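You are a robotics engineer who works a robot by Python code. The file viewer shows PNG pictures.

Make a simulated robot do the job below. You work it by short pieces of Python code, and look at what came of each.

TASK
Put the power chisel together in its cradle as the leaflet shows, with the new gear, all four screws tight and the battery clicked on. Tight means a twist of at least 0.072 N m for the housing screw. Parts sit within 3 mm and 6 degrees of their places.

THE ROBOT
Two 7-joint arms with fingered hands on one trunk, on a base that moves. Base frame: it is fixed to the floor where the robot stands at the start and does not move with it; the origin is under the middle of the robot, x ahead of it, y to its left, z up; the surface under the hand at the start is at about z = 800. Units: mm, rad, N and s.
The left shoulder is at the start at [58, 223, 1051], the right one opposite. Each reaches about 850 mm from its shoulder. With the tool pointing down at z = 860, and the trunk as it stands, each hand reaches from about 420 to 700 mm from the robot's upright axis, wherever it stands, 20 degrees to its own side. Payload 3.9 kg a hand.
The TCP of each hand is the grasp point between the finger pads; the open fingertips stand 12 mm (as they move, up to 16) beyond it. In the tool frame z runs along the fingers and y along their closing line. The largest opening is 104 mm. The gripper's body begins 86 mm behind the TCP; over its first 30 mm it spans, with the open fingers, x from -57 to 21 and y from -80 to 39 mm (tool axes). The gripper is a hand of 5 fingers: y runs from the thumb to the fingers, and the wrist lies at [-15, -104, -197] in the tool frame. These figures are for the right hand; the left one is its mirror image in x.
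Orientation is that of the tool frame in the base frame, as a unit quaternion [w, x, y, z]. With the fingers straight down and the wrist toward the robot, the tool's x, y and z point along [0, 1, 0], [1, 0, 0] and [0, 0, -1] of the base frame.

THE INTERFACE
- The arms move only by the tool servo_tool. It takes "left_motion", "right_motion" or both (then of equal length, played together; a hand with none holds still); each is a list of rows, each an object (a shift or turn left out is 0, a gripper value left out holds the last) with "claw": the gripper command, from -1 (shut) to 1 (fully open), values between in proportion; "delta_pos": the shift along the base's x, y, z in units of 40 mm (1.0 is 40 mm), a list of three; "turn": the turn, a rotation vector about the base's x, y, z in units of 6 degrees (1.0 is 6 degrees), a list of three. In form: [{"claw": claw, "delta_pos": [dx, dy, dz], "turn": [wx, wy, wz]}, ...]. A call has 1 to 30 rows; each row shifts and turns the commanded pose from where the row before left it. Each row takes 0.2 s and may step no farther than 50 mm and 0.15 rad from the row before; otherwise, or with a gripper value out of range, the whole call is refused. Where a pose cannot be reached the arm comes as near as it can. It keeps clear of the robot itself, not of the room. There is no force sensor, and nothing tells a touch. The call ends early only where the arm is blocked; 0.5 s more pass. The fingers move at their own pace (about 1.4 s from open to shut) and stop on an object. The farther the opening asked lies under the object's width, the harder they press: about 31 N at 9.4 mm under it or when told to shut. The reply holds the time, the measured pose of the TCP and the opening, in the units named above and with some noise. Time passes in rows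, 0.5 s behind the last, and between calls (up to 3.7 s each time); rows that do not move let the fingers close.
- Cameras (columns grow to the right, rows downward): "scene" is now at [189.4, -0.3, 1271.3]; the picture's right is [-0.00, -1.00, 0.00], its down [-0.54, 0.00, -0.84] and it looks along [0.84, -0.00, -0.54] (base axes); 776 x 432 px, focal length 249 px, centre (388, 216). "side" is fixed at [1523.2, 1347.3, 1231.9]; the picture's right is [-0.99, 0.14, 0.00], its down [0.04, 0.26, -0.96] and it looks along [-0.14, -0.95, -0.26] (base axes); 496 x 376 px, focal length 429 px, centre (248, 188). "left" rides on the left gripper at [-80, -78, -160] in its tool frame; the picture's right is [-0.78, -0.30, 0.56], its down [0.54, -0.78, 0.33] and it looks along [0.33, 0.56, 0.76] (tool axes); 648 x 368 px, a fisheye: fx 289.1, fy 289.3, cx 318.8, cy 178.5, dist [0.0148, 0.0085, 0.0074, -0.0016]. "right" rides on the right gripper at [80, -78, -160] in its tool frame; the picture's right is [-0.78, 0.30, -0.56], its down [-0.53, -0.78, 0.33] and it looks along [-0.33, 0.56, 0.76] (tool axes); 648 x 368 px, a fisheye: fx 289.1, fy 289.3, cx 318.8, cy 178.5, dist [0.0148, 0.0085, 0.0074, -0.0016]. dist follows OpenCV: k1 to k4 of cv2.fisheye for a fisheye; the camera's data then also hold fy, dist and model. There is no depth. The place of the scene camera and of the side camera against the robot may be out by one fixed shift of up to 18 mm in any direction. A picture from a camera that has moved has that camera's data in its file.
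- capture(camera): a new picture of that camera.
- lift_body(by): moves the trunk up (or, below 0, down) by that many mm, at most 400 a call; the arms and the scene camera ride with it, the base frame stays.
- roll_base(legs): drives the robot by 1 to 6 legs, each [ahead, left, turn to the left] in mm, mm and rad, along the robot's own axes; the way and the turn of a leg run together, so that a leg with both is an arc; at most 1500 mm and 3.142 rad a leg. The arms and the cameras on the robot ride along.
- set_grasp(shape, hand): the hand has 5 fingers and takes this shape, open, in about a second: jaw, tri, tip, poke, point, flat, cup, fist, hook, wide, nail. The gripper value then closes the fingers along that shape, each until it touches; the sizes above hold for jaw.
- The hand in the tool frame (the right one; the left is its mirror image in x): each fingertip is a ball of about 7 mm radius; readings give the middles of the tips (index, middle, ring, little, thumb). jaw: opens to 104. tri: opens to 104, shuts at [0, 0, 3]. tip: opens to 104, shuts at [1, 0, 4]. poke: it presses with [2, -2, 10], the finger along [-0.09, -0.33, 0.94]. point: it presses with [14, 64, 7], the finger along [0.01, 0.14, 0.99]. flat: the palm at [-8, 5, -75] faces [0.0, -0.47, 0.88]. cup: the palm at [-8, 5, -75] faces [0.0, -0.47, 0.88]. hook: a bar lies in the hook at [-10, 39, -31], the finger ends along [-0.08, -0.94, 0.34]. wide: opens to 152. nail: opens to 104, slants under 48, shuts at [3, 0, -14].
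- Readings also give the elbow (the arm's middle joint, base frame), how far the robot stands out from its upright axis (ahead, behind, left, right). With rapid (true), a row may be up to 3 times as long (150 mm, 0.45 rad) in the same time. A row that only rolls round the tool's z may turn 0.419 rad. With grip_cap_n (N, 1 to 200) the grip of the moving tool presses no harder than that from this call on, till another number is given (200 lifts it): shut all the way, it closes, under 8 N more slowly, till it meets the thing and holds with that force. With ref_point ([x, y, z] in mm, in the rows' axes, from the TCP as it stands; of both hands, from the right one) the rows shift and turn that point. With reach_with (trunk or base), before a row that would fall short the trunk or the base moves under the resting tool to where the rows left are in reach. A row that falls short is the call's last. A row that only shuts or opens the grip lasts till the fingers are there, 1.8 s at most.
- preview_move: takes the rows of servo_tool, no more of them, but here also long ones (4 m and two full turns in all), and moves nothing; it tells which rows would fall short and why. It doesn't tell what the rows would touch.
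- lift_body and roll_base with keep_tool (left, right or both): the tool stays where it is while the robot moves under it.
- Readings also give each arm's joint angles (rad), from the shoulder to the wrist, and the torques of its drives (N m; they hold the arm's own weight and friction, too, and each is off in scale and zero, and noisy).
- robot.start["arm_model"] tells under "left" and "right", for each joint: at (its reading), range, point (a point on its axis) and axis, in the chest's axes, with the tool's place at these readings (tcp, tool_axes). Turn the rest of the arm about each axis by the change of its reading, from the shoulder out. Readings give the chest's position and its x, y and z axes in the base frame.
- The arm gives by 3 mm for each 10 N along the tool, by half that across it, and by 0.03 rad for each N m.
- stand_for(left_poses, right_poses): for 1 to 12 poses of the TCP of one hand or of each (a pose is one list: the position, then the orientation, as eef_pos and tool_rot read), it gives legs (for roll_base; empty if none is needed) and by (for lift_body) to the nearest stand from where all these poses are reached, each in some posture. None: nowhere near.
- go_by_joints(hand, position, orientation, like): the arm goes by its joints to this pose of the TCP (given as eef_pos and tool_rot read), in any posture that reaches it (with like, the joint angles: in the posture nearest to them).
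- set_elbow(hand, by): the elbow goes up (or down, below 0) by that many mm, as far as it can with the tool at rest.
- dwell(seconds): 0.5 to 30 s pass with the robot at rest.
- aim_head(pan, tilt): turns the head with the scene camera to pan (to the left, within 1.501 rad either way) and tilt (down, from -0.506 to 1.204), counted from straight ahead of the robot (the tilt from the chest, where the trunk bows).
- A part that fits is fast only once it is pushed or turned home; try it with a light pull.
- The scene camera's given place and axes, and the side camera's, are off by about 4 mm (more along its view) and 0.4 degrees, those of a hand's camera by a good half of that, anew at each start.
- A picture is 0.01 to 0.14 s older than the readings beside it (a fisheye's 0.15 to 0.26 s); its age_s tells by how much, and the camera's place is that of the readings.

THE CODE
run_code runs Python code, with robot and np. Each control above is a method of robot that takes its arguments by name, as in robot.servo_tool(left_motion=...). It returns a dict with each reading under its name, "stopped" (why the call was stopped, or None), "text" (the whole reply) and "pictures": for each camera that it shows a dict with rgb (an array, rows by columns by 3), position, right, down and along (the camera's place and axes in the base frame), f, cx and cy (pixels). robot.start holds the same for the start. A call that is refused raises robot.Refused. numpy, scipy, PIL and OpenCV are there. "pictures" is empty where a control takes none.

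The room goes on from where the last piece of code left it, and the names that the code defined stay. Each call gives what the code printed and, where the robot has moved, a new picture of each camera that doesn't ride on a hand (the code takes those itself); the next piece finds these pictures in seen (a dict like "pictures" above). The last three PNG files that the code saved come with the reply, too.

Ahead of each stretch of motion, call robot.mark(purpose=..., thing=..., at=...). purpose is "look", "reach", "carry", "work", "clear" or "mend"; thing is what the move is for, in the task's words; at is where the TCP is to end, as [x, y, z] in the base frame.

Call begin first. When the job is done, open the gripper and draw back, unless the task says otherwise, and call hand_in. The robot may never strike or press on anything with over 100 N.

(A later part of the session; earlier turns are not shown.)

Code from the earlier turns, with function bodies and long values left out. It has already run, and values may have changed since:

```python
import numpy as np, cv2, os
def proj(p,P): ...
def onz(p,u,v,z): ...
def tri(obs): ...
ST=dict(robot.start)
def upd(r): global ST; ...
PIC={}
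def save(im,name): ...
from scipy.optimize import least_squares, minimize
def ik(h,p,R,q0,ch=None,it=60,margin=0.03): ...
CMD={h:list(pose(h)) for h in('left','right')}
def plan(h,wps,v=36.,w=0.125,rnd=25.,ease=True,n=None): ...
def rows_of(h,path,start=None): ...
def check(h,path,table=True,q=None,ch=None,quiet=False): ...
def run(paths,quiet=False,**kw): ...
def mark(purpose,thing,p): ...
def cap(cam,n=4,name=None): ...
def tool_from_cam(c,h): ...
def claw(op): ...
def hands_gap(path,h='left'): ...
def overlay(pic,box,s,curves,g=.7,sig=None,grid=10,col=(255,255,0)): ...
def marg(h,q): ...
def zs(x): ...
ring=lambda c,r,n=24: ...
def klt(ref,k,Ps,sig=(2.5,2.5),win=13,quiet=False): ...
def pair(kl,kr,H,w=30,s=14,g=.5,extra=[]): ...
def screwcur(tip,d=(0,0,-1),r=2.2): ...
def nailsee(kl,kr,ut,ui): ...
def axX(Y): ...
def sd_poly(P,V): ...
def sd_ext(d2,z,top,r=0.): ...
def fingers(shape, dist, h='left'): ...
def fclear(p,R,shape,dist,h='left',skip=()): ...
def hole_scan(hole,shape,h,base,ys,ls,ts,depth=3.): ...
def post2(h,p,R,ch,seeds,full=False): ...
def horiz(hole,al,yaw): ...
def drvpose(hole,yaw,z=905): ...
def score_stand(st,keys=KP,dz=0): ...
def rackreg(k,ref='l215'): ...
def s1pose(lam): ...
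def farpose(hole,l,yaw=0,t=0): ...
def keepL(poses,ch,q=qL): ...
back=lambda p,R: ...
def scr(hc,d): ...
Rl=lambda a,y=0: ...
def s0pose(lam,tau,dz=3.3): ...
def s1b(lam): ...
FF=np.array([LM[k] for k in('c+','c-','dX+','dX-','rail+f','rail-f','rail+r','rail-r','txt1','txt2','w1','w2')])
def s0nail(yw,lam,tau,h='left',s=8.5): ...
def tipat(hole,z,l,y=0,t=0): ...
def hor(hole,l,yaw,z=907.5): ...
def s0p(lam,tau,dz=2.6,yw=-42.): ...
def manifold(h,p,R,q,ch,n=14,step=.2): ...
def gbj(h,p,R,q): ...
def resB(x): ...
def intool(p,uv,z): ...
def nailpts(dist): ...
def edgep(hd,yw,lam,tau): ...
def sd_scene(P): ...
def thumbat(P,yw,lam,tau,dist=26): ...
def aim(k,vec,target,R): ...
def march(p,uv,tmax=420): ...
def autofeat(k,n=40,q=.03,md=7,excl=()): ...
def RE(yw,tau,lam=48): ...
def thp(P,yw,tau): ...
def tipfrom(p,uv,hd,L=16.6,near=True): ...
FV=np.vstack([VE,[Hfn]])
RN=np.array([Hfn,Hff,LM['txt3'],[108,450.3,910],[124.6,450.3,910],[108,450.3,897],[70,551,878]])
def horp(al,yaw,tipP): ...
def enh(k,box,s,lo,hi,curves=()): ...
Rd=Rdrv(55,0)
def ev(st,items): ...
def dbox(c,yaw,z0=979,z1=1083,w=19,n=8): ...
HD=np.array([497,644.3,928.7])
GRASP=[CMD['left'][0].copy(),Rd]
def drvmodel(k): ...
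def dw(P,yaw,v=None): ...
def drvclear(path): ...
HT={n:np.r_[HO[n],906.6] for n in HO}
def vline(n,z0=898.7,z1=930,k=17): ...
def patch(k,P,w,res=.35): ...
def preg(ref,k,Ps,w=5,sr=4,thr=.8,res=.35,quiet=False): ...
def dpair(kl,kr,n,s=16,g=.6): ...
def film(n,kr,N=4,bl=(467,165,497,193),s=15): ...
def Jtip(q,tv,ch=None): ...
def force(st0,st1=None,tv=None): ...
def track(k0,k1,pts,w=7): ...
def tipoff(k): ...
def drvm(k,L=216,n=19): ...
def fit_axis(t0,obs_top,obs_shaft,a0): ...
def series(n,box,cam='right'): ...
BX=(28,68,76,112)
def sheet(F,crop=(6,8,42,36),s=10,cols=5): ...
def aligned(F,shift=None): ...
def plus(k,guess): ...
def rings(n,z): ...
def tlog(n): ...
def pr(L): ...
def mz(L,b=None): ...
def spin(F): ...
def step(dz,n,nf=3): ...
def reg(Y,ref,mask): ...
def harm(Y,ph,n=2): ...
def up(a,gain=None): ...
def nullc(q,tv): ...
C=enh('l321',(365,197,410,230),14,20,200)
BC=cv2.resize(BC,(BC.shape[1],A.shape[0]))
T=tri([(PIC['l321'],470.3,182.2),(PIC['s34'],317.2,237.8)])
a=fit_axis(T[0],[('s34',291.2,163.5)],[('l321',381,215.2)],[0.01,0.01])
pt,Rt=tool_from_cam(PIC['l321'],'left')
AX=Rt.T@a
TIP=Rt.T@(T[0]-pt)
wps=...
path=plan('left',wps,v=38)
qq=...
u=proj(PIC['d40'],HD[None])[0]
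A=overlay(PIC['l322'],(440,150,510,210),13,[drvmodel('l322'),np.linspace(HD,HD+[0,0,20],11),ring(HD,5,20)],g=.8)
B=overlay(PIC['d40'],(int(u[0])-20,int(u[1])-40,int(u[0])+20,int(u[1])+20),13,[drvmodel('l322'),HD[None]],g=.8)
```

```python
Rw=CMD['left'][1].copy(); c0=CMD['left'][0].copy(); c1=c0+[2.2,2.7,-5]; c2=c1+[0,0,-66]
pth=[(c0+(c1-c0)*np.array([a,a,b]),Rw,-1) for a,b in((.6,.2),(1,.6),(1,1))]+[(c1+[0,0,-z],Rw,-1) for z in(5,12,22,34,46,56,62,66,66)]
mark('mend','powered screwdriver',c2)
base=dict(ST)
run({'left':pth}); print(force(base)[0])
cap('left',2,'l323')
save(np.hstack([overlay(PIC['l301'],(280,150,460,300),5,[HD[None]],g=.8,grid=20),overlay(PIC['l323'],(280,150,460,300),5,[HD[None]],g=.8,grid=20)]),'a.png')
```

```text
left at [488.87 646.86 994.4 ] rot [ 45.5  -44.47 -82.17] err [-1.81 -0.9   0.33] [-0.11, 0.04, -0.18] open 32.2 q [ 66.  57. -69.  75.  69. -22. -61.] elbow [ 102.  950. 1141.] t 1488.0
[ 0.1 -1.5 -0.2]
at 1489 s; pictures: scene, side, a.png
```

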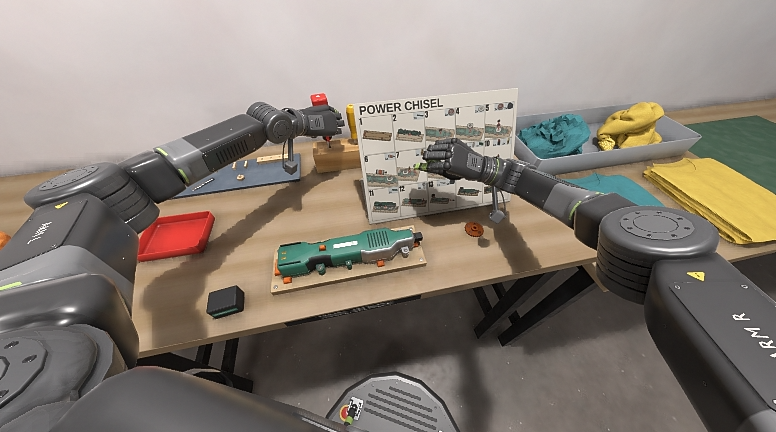

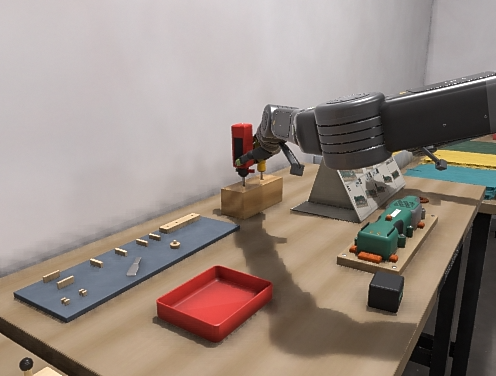

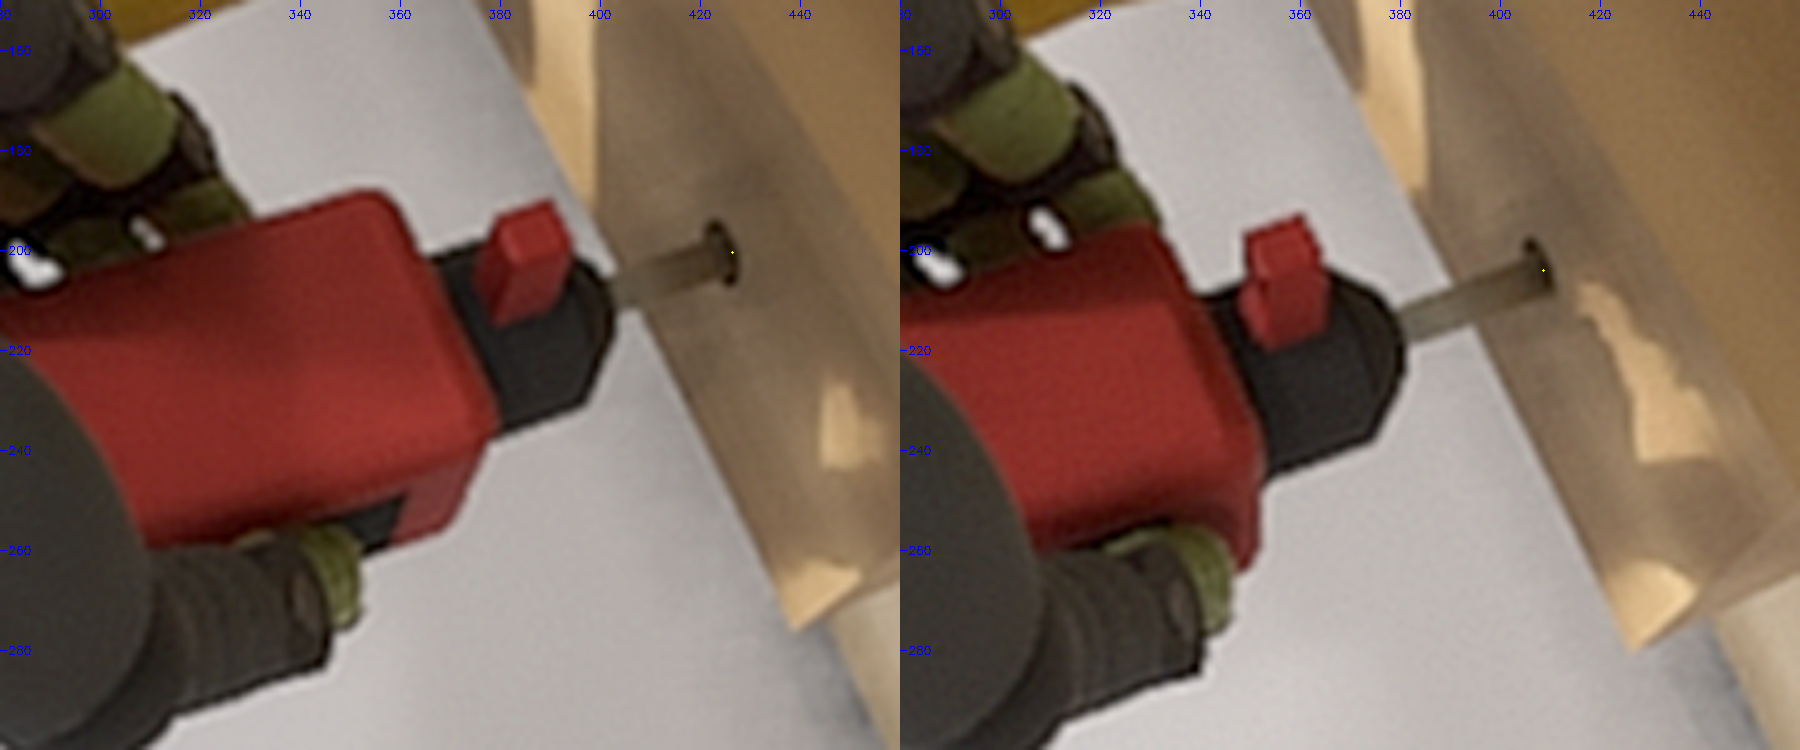

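```python
c0=CMD['left'][0].copy(); c1=c0+[0,0,-3]; g2=GRASP[0]+[2.5,0,6]
pth=[(c1,Rw,-1),(c1,Rw,claw(58)),(c1,Rw,claw(58))]
run({'left':pth},quiet=True)
path=plan('left',[(g2,Rd,claw(58),10)],w=.04); path+=[path[-1]]+[(g2,Rd,-1)]*4
mark('reach','powered screwdriver',g2)
run({'left':path},grip_cap_n=200); print(ST['left_fingertips'])
cap('left',2,'l324')
save(np.hstack([overlay(PIC['l301'],(280,150,460,300),5,[HD[None]],g=.8,grid=20),overlay(PIC['l324'],(280,150,460,300),5,[HD[None]],g=.8,grid=20)]),'a.png')
```

```text
left at [ 492.68  646.66 1017.1 ] rot [ 43.48 -42.61 -82.3 ] err [-0.31 -0.54  1.43] [0.46, -0.2, 0.28] open 29.4 q [ 69.  57. -68.  74.  74. -28. -63.] elbow [ 105.  947. 1150.] t 1496.6
[[-4.9, 23.5, 3.8], [11.4, 22.8, 4.0], [27.7, 22.1, 1.6], [43.2, 21.4, -12.1], [-0.4, -27.1, 3.6]]
at 1498 s; pictures: scene, side, a.png
```

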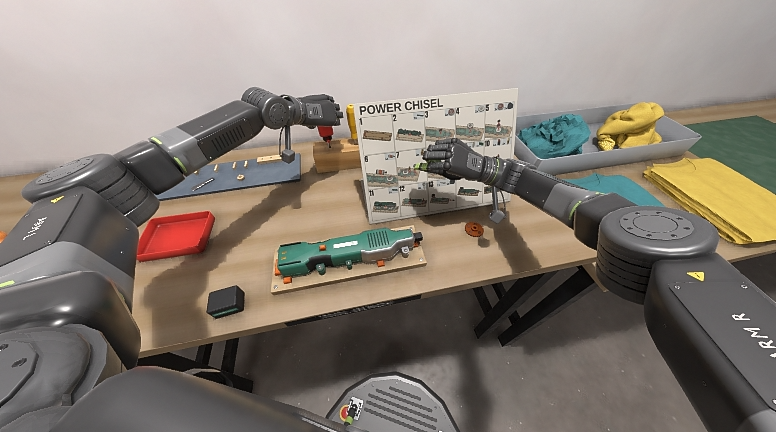

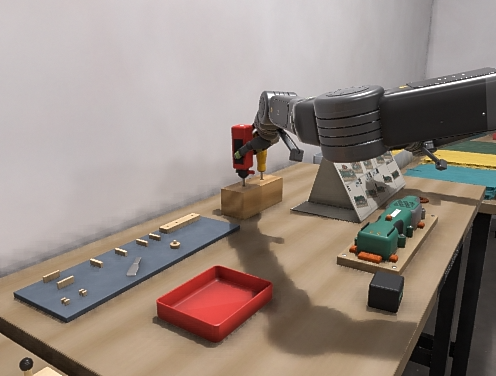

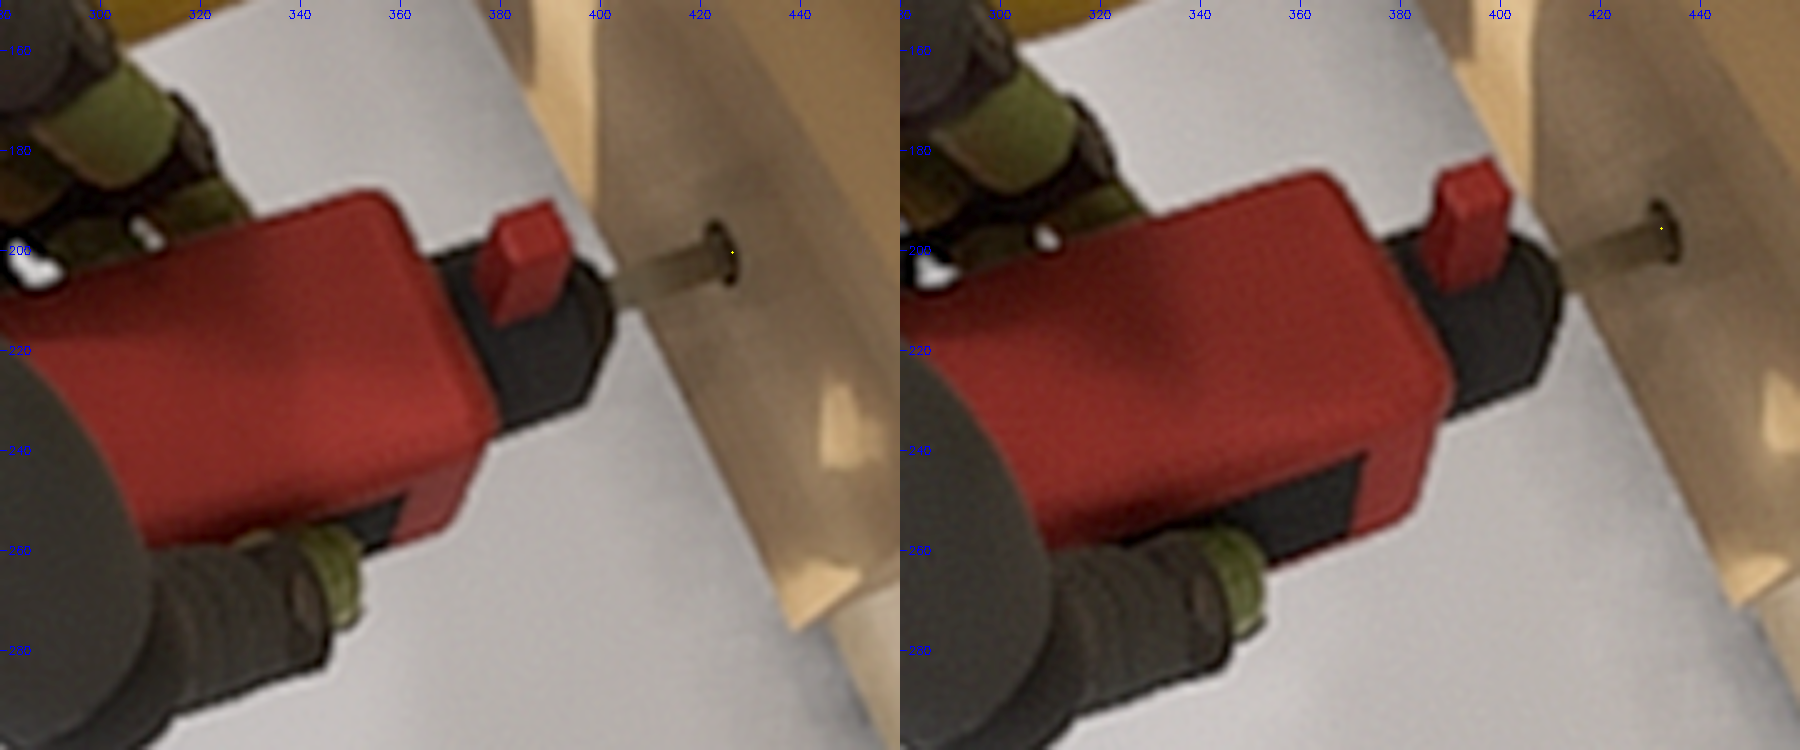

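```python
GRASP2=[CMD['left'][0].copy(),Rd]
c0=CMD['left'][0].copy()
path=plan('left',[(c0+[0,0,76],Rd,-1,15)]); path+=[path[-1]]
mark('carry','powered screwdriver',path[-1][0])
run({'left':path})
cap('left',4,'l325'); cap('side',4,'d41'); cap('scene',4,'s35')
pt,Rt=tool_from_cam(PIC['l324'],'left'); TIP=Rt.T@(HD-[0,0,62]-pt); AX=Rt.T@np.array([0,0,1.]); print(TIP,drvmodel('l325')[0])
u=proj(PIC['d41'],HD[None])[0]; us=proj(PIC['s35'],HD[None])[0]
A=overlay(PIC['l325'],(405,160,510,215),8,[drvmodel('l325'),np.linspace(HD,HD+[0,0,20],11),ring(HD,5,20)],g=.8)
B=overlay(PIC['d41'],(int(u[0])-20,int(u[1])-100,int(u[0])+20,int(u[1])+10),8,[drvm('l325'),HD[None]],g=.8)
C=overlay(PIC['s35'],(int(us[0])-30,int(us[1])-95,int(us[0])+15,int(us[1])+15),8,[drvm('l325'),HD[None]],g=.8)
save(np.hstack([np.vstack([A,A*0]),B,C]),'a.png')
```

```text
left at [ 492.9   645.38 1093.9 ] rot [ 42.96 -42.64 -82.08] err [-0.09 -1.82  2.23] [0.03, 0.07, 0.38] open 29.3 q [ 78.  58. -68.  76.  76. -36. -63.] elbow [ 110.  946. 1178.] t 1500.5
[-121.4     2.51   87.6 ] [495.81 641.78 943.98]
at 1507 s; pictures: scene, side, a.png
```

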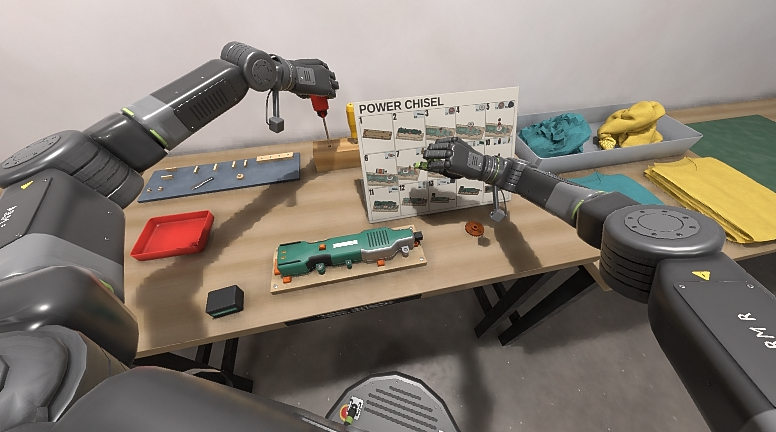

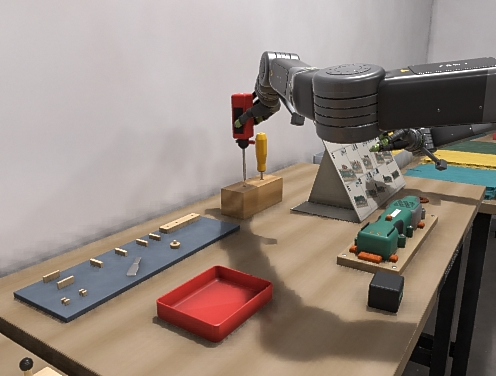

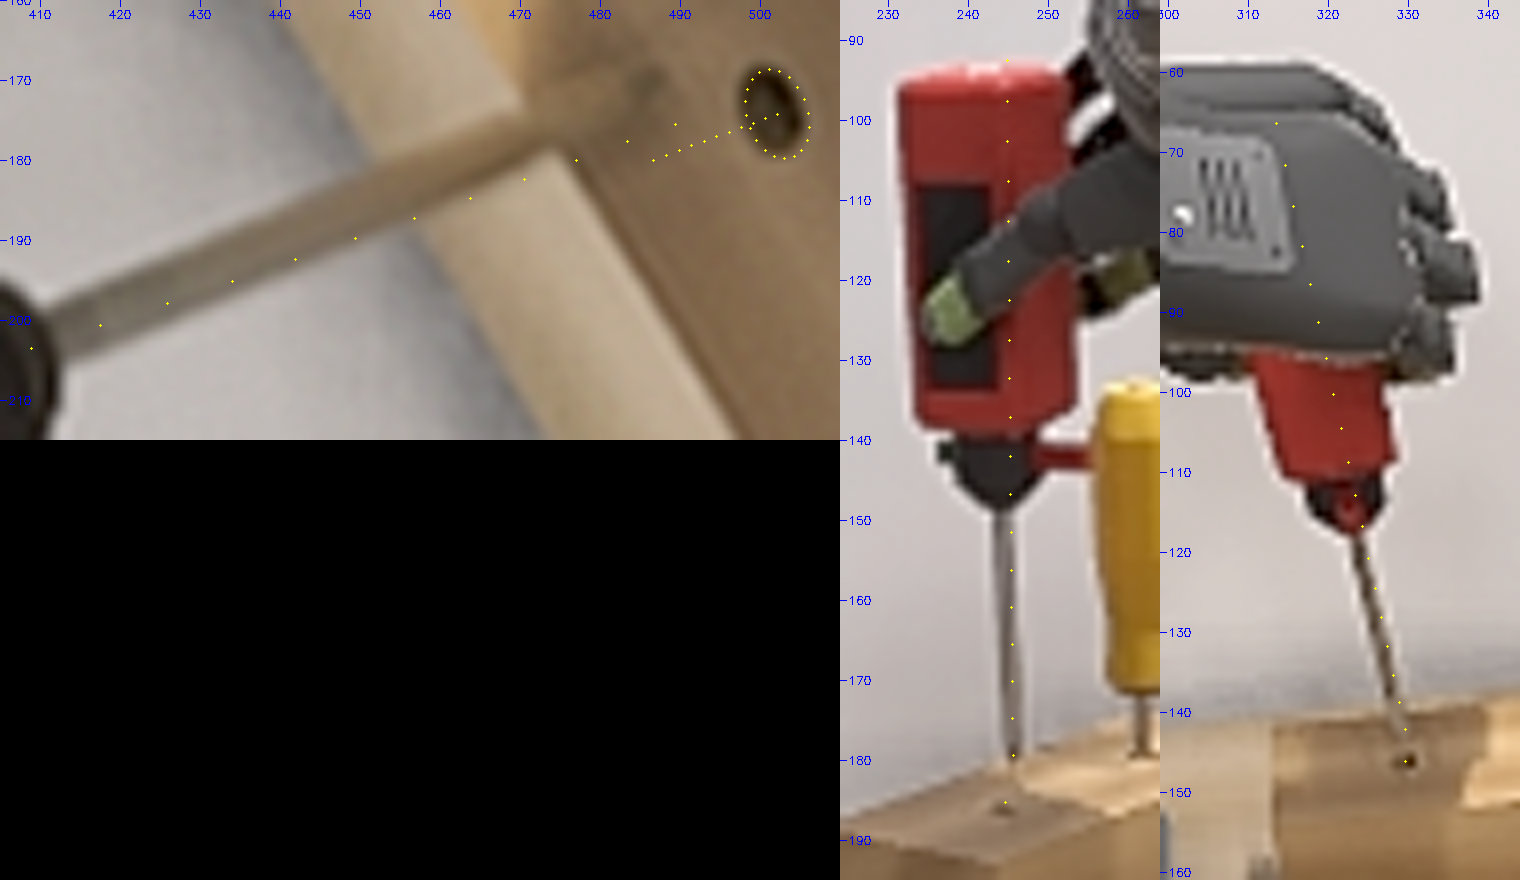

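```python
T=tri([(PIC['l325'],489.3,169.2),(PIC['d41'],245.8,180.0)]); print(T)
pt,Rt=tool_from_cam(PIC['l325'],'left')
t0=T[0]; t0=onz(PIC['l325'],488.6,168.8,943.8); print(t0)
def fit_axis2(t0,shaft,a0=(0.01,0.01)):
    def res(x):
        a=np.array([x[0],x[1],1.]); a/=np.linalg.norm(a); r=[]
        for k,u,v,sg in shaft:
            L=proj(PIC[k],np.linspace(t0+a*40,t0+a*240,801)); i=np.linalg.norm(L-[u,v],axis=1).argmin(); d=L[min(i+1,800)]-L[max(i-1,0)]; d/=np.linalg.norm(d); e=np.array([u,v])-L[i]
            r.append((d[0]*e[1]-d[1]*e[0])/sg)
        return np.array(r)
    o=least_squares(res,a0,diff_step=1e-3,x_scale=.01); a=np.r_[o.x,1]; print('axis',(o.x*1000).round(),'res',o.fun.round(1)); return a/np.linalg.norm(a)
a=fit_axis2(t0,[('l325',412,201.7,.4),('d41',242.3,96,.5),('d41',244.4,149,.4),('s35',323.6,118,.5)])
TIP=Rt.T@(t0-pt); AX=Rt.T@a; print(TIP,AX*1000)
wps=[dw([440,668,962],-8,25),dw([300,670,968],-40),dw([150,610,966],-70),dw([91,515,948],-78),dw([89.2,497.5,912],-78,14)]
path=plan('left',wps,v=40); q=check('left',path); print(hands_gap(path,'left'),drvclear(path),[(p+R@TIP).round().tolist() for p,R,c in path[-7:]])
```

```text
(array([497.64, 636.25, 939.93]), [array([-1. ,  1.4]), array([0.5, 0.4])])
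[492.17 637.26 943.8 ]
axis [38. 59.] res [ 0.7  0.9 -3.1 -2. ]
[-123.64    7.02   84.69] [ 840.29  -60.65 -538.74]
left 19 rows; ik err 0.0 q [  67.   62.  -66.  119.  124.  -49. -121.] {'leaf': (59.0, 3, 1), 'tools': (-2.0, 0, 0)}
94 {'block': (17.0, 0, 0), 'tools': (-26.0, 5, 0), 'cradle': (18.0, 0, 18), 'works': (-2.0, 0, 16)} [[137.0, 589.0, 962.0], [117.0, 557.0, 956.0], [99.0, 527.0, 949.0], [91.0, 511.0, 939.0], [90.0, 505.0, 927.0], [89.0, 500.0, 916.0], [89.0, 497.0, 912.0]]
at 1507 s; pictures: none, as the robot has not moved
```

```python
wps=[dw([440,668,962],-8,25),dw([300,670,968],-40),dw([150,610,966],-70),dw([90,515,950],-78),dw([88.7,497.5,915],-78,14)]
path=plan('left',wps,v=40)
mark('carry','powered screwdriver',path[-1][0])
run({'left':path+[path[-1]]*3})
cap('left',4,'l326'); cap('right',4,'r326'); cap('scene',4,'s36'); klt('r310','r326',RN); klt('l310','l326',FV)
print(drvmodel('l326')[0],plus('s36',proj(PIC['s36'],drvm('l326')[-1:])[0]),proj(PIC['s36'],drvm('l326')[-1:]))
A=dpair('l326','r326','fn')
B=np.hstack([overlay(PIC['r326'],(160,10,210,50),10,[drvmodel('l326')],g=.7),overlay(PIC['l326'],(390,182,440,222),10,[drvmodel('l326')],g=.7),overlay(PIC['s36'],(385,150,445,190),10,[drvm('l326')],g=.7)])
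save(np.vstack([A,B]),'a.png')
```

```text
left at [  85.29  499.86 1065.9 ] rot [  13.29  -81.09 -149.73] err [-0.42 -1.68  0.95] [0.07, 0.07, 0.29] open 28.0 q [  67.   62.  -65.  120.  123.  -49. -119.] elbow [  92.  969. 1154.] t 1512.6
klt r326 7 of 7 med 0.08 [-0.4 -1.3 -0.5 -1.   0.8 -2.6] sd [0.33 0.65 0.51]
klt l326 16 of 16 med 0.08 [ 1.3 -1.8 -1.2  1.4  0.2 -2.2] sd [0.61 0.56 0.63]
[ 88.61 494.02 914.58] (np.float64(414.2834224598931), np.float64(170.97682709447415)) [[415.23 171.72]]
at 1519 s; pictures: scene, side, a.png
```

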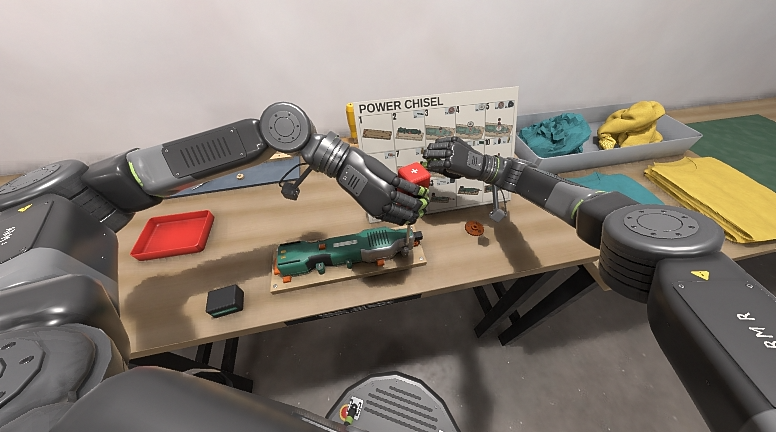

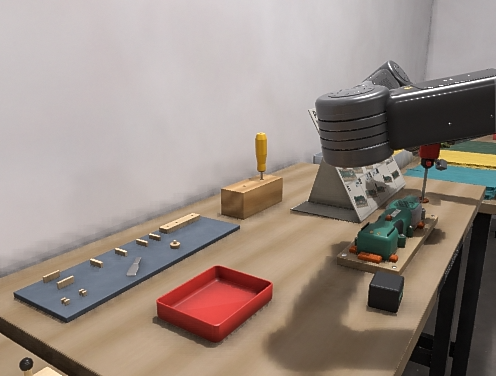

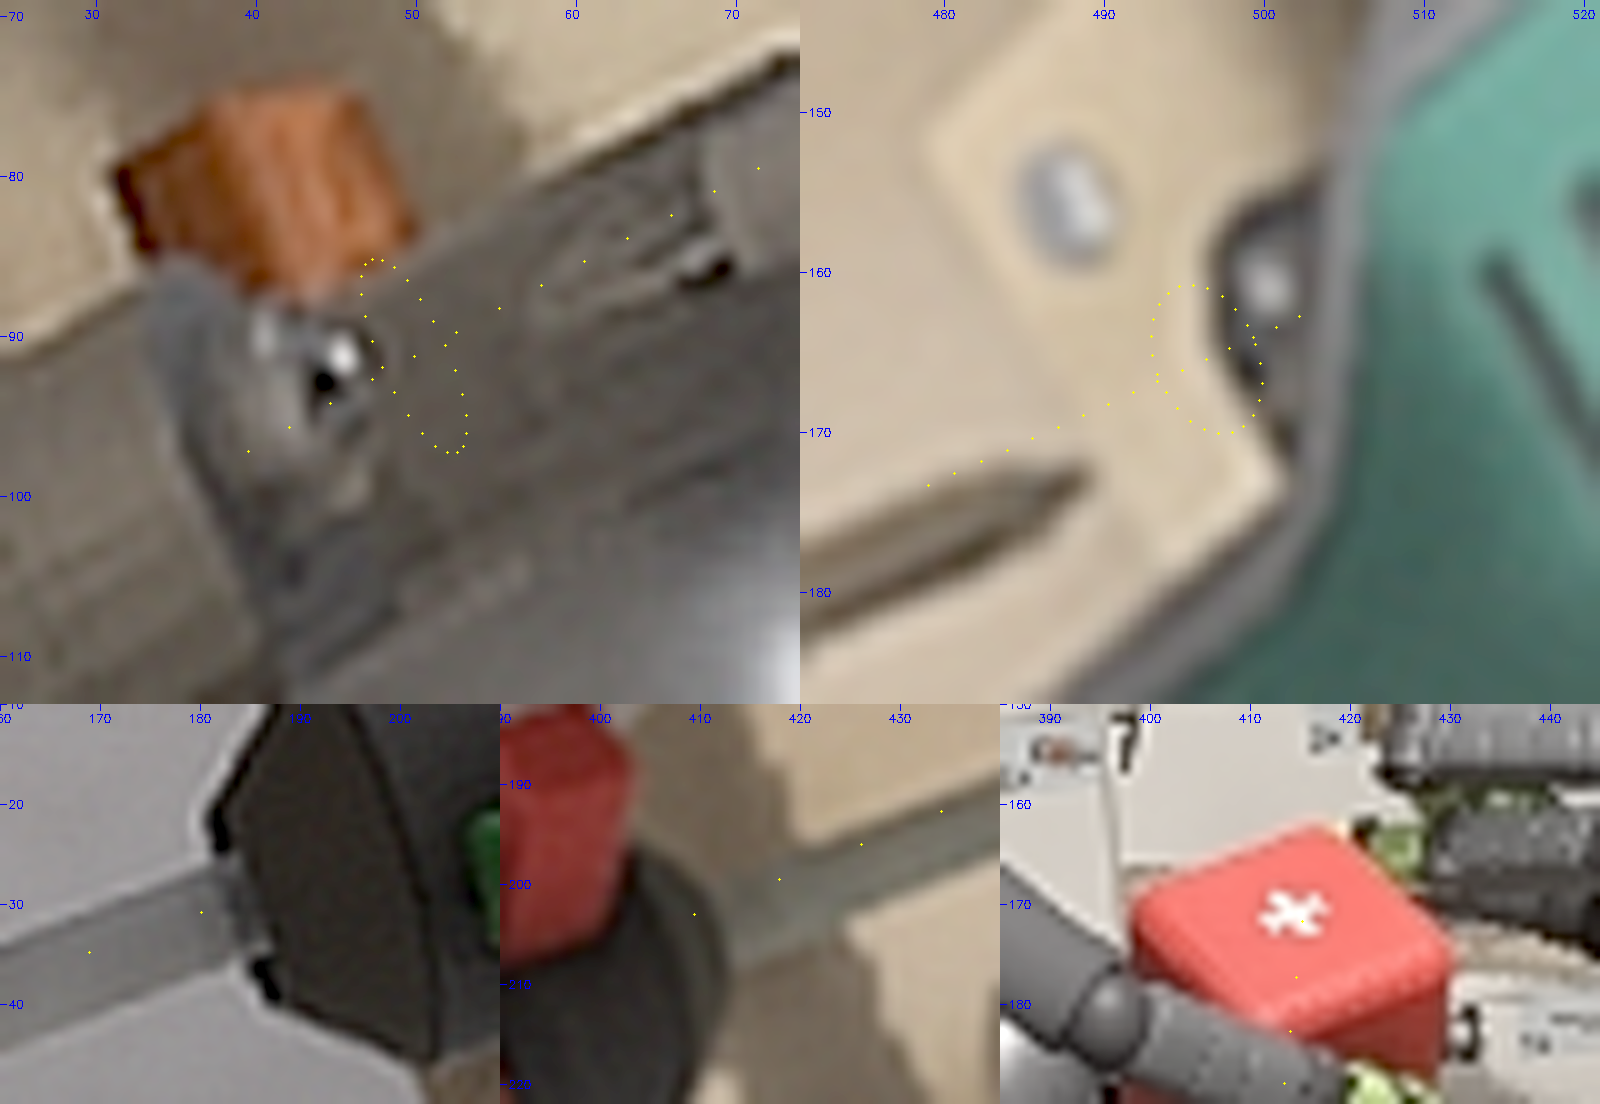

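```python
T=tri([(PIC['l326'],489.6,172.3),(PIC['r326'],57.5,88.5)]); print(T)
a=fit_axis(T[0],[('s36',414.8,171)],[('r326',183,30.5),('l326',413,204)],[0.01,0.01]); print(a*1000)
pt,Rt=tool_from_cam(PIC['l326'],'left'); TIP=Rt.T@(T[0]-pt); AX=Rt.T@a; print(TIP,tipoff('l326'))
print(onz(PIC['r326'],44.3,93.0,902.3),onz(PIC['l326'],499.5,163,902.3))
def wlog(n):
    out=[]
    for i in range(n):
        upd(robot.dwell(seconds=.5)); nn,g,_=nullc(ST['left_joint angles'],TIP)
        out.append([ST['time']]+list(ST['left_joint torques'])+list(force(base)[0])+[-nn@np.array(ST['left_joint torques'][4:])/g])
    L=np.array(out); print('F',L[:,8:11].mean(0).round(1),'M %.3f +- %.3f'%(L[:,11].mean(),L[:,11].std()/np.sqrt(n-1)),np.array2string(L[:,11],precision=2,max_line_width=200),'Fz',np.array2string(L[:,10],precision=0,max_line_width=200)); return L
base=dict(ST); B0=wlog(8)
```

```text
(array([ 90.78, 491.44, 913.35]), [array([-0.4, -0.5]), array([0.2, 0.8])])
axis [-0.01  0.01] res [ 0.4  1.  -1.2 -1.2]
[-14.13  12.87 999.82]
[-123.14    5.53   87.92] [-0.08 -3.47 -0.42]
[ 88.34 497.44 902.3 ] [ 88.47 496.88 902.3 ]
F [ 0.  -0.1  0.2] M -0.109 +- 0.007 [-0.08 -0.11 -0.09 -0.15 -0.1  -0.1  -0.12 -0.11] Fz [ 0.  0.  0.  0.  0.  0. -0.  0.]
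at 1528 s; pictures: scene, side
```

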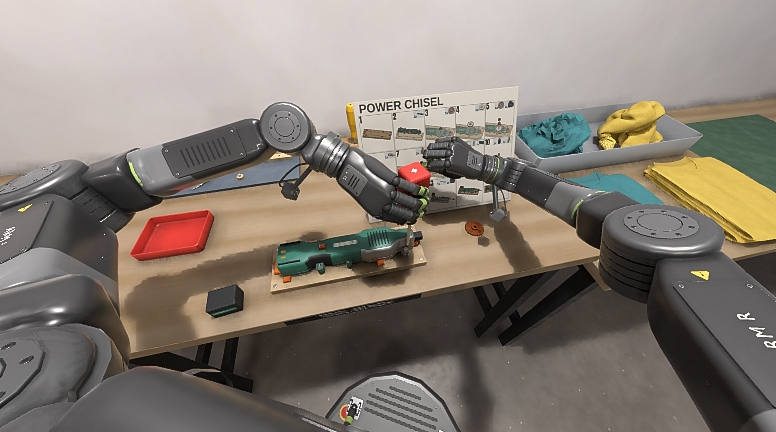

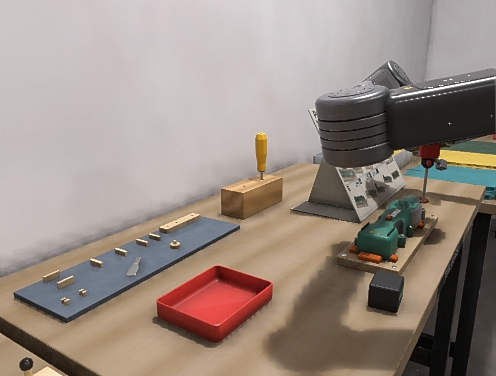

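```python
Rw=CMD['left'][1].copy(); c0=CMD['left'][0].copy(); c1=c0+[-2.6,5.3,-8.3]
pth=[(c0+(c1-c0)*np.array([a,a,b]),Rw,-1) for a,b in((.4,.15),(.8,.45),(1,.75),(1,.95),(1,1),(1,1))]
mark('work','housing screw',c1+[0,0,-10])
run({'left':pth})
cap('left',4,'l327'); cap('right',4,'r327'); klt('r326','r327',RN); klt('l326','l327',FV)
print(drvmodel('l327')[0])
HS=np.array([88.4,497.0,902.3])
def dpair2(kl,kr,H,s=16,g=.6):
    out=[]
    for k in(kr,kl):
        if k is None: continue
        u=proj(PIC[k],H[None])[0]; b=(int(u[0])-25,int(u[1])-22,int(u[0])+25,int(u[1])+22)
        out.append(overlay(PIC[k],b,s,[np.linspace(H,H+[0,0,24],13),ring(H,4.15,24)],g=g))
    return np.hstack(out)
save(dpair2('l327','r327',HS),'a.png')
```

```text
left at [  83.01  505.07 1057.2 ] rot [  13.22  -81.22 -149.67] err [-0.11 -1.76  0.55] [-0.02, 0.11, 0.26] open 28.6 q [  65.   63.  -65.  121.  123.  -49. -120.] elbow [  88.  978. 1148.] t 1531.1
klt r327 7 of 7 med 0.03 [-0.5 -1.  -0.7 -0.8 -0.6 -2.8] sd [0.26 0.5  0.44]
klt l327 16 of 16 med 0.07 [ 1.6 -0.6 -2.3 -1.7 -3.7 -1.1] sd [0.66 0.41 0.62]
[ 88.32 496.55 904.34]
at 1536 s; pictures: scene, side, a.png
```

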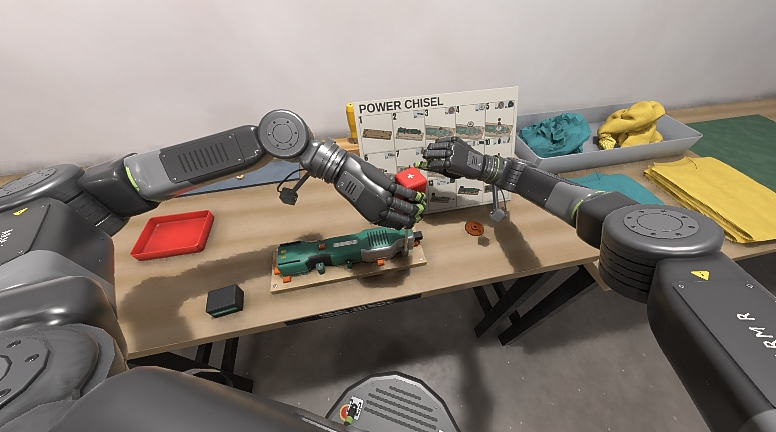

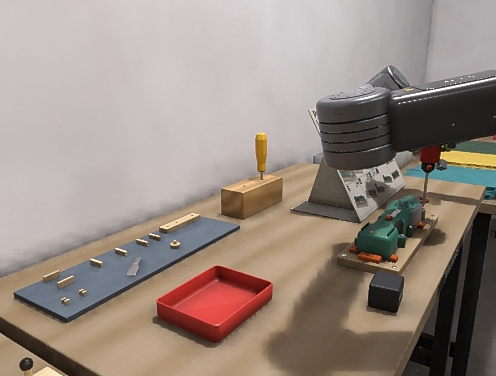

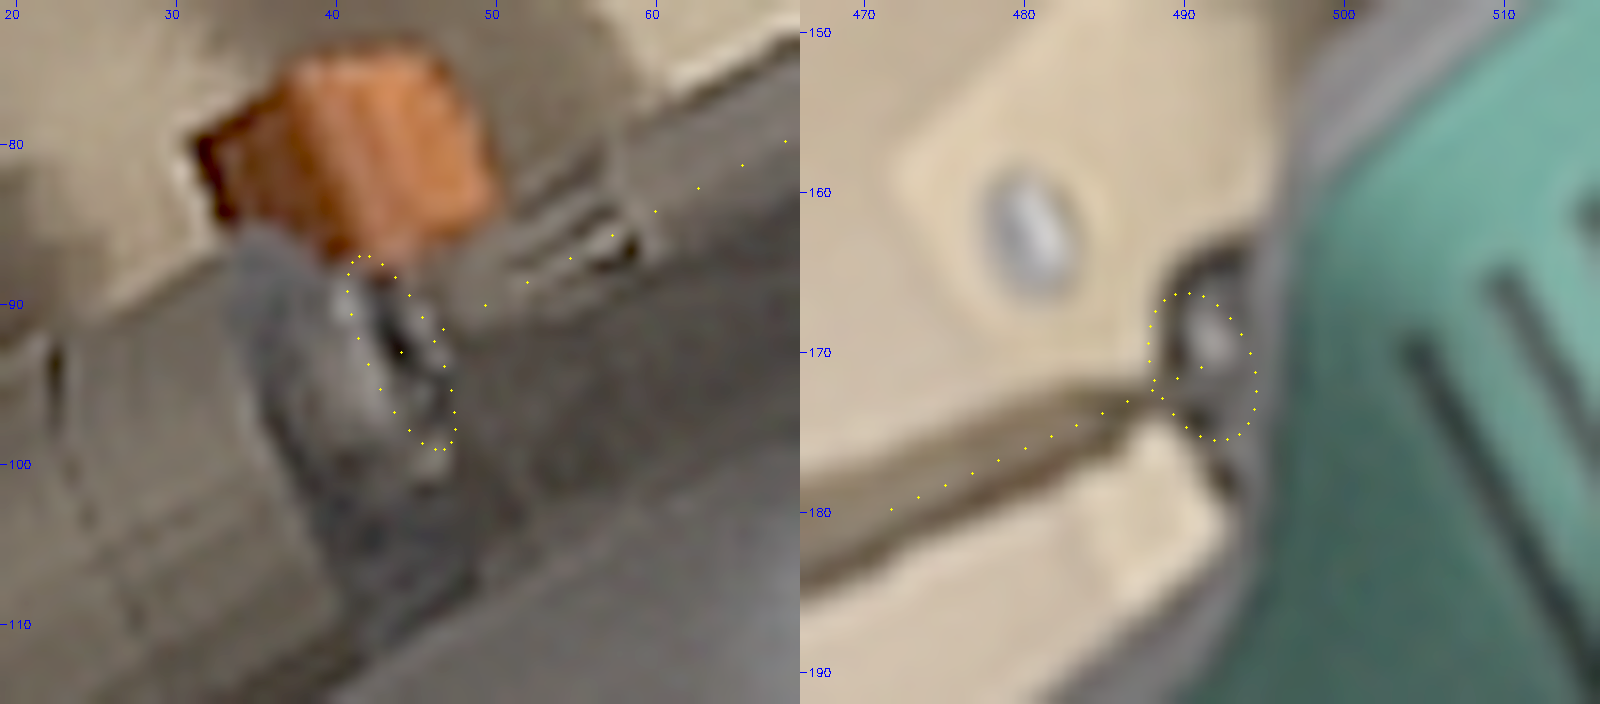

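```python
base=dict(ST); B1=wlog(4)
c0=CMD['left'][0].copy(); c1=c0+[0.3,0.2,-10.5]
run({'left':[(c0+(c1-c0)*a,Rw,-1) for a in(.15,.3,.5,.7,.9,1,1)]})
W1=wlog(10); F6=series(15,BX)
save(sheet(F6,crop=(3,10,39,38)),'a.png')
```

```text
F [-0.2 -0.8 -1.2] M -0.081 +- 0.038 [-0.05 -0.   -0.09 -0.18] Fz [-1. -1. -1. -2.]
left at [  80.72  507.45 1051.3 ] rot [  13.39  -81.65 -149.32] err [-2.69  0.42  5.15] [-0.39, 0.01, 0.39] open 27.8 q [  65.   63.  -66.  120.  123.  -47. -122.] elbow [  86.  977. 1147.] t 1542.7
F [ 0.1  0.1 10.9] M -0.028 +- 0.029 [-0.11 -0.13  0.   -0.09 -0.02  0.18 -0.12  0.02 -0.01 -0.01] Fz [10. 11. 10. 10. 10. 10. 12. 12. 12. 13.]
at 1560 s; pictures: scene, side, a.png
```

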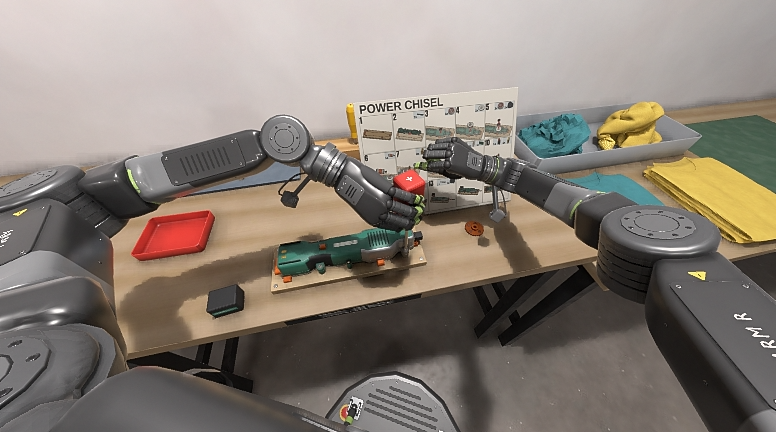

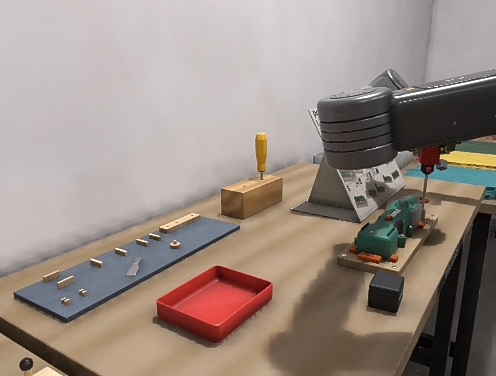

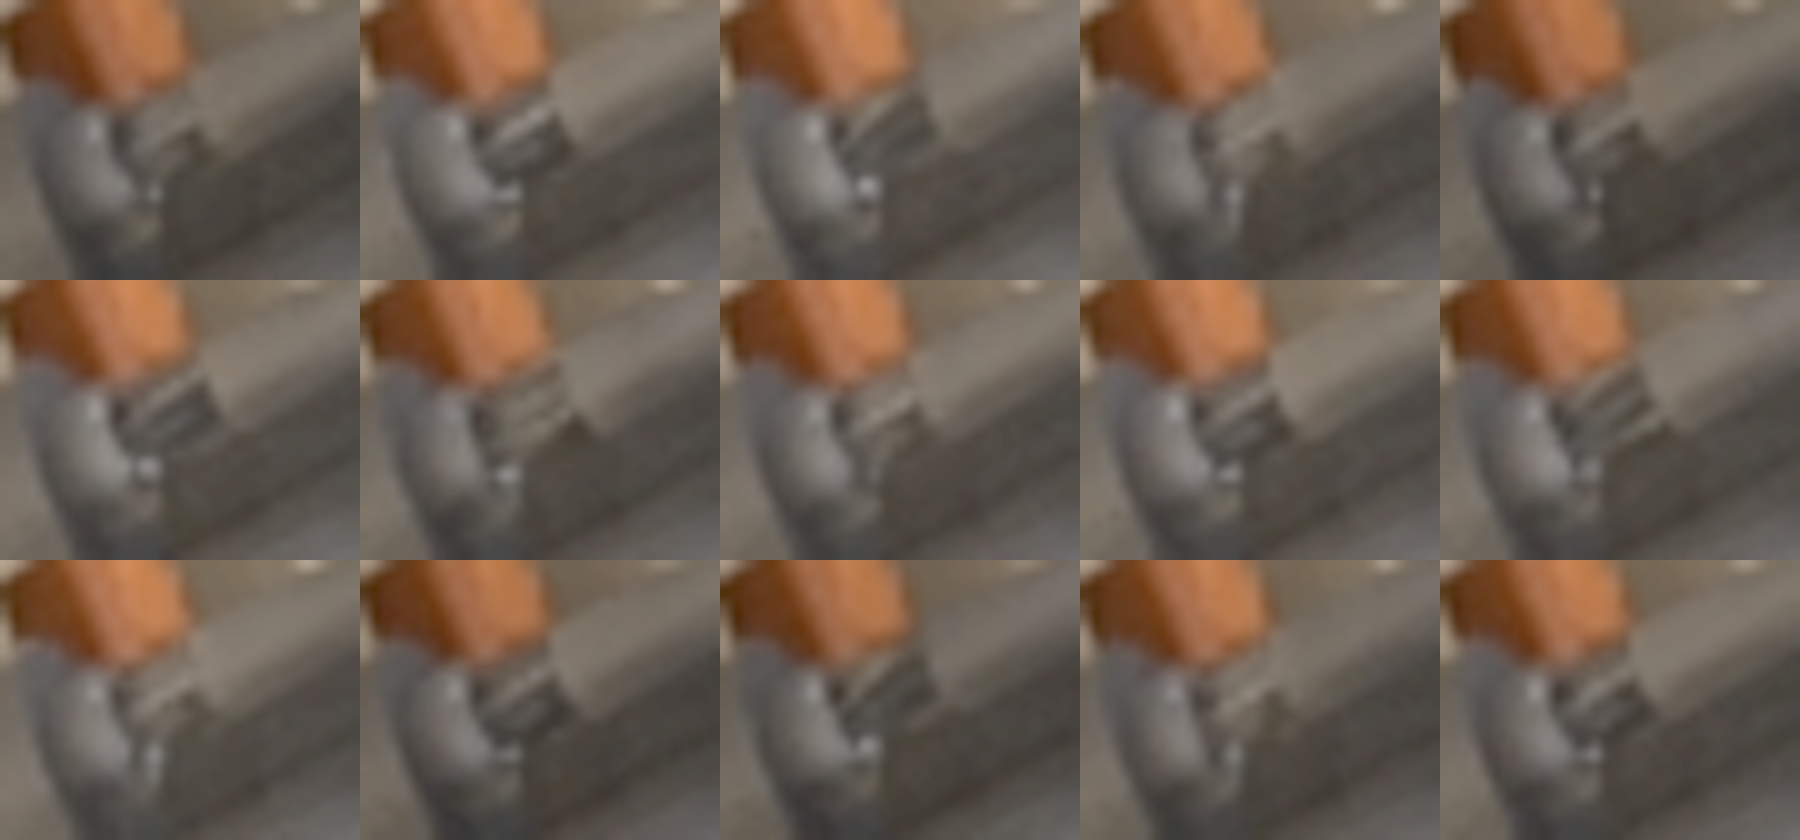

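```python
W2=wlog(24)
cap('left',2,'l328'); print(track('l327','l328',[(394,190),(390,205),(364,188),(387,232),(378,252)]))
c0=CMD['left'][0].copy(); c1=c0+[0,0,19]
mark('clear','housing screw',c1)
run({'left':[(c0+(c1-c0)*a,Rw,-1) for a in(.2,.45,.7,.9,1,1)]})
B2=wlog(12)
cap('left',3,'l329'); cap('right',3,'r329'); klt('r326','r329',RN); klt('l326','l329',FV)
print(track('l327','l329',[(394,190),(390,205),(364,188),(387,232),(378,252)]))
save(dpair2('l329','r329',HS),'a.png')
```

```text
F [ 0.8  0.5 10.6] M -0.029 +- 0.017 [ 0.05 -0.08 -0.04  0.15 -0.15 -0.01 -0.04  0.04 -0.04 -0.06 -0.   -0.12 -0.05  0.11 -0.07 -0.02 -0.06 -0.22 -0.08 -0.02 -0.06 -0.09  0.02  0.14] Fz [12. 12. 11. 12. 12. 13. 12. 12. 10. 11. 10. 10. 10. 10. 12. 11. 11.  8.  9.  9.  9.  9.  8. 12.]
[(-7.0, -3.2, 0.73), (-5.5, -1.6, 0.99), (-6.5, 0.3, 0.94), (-4.8, 1.2, 0.99), (-5.5, 1.3, 0.95)]
left at [  82.16  506.6  1066.8 ] rot [  13.28  -81.02 -149.66] err [-1.25 -0.43  1.65] [0.09, 0.13, 0.38] open 29.5 q [  67.   63.  -65.  121.  123.  -49. -119.] elbow [  90.  978. 1154.] t 1585.1
F [-0.2 -0.6 -1. ] M -0.110 +- 0.010 [-0.11 -0.12 -0.13 -0.1  -0.11 -0.12 -0.16 -0.14 -0.13 -0.02 -0.09 -0.09] Fz [-1. -1. -1. -1. -1. -1. -1. -1. -1. -1. -1. -1.]
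klt r329 7 of 7 med 0.07 [ 0.4 -0.9 -0.3 -2.2 -0.4  0.8] sd [0.28 0.55 0.48]
klt l329 15 of 16 med 0.05 [ 2.2  0.  -2.3 -0.1 -0.8  1.6] sd [0.56 0.36 0.55]
[(-6.8, -4.5, 0.88), (-4.8, -2.8, 0.99), (-6.3, -0.6, 0.95), (0.3, -2.4, 0.94), (5.6, -1.6, 0.84)]
at 1599 s; pictures: scene, side, a.png
```

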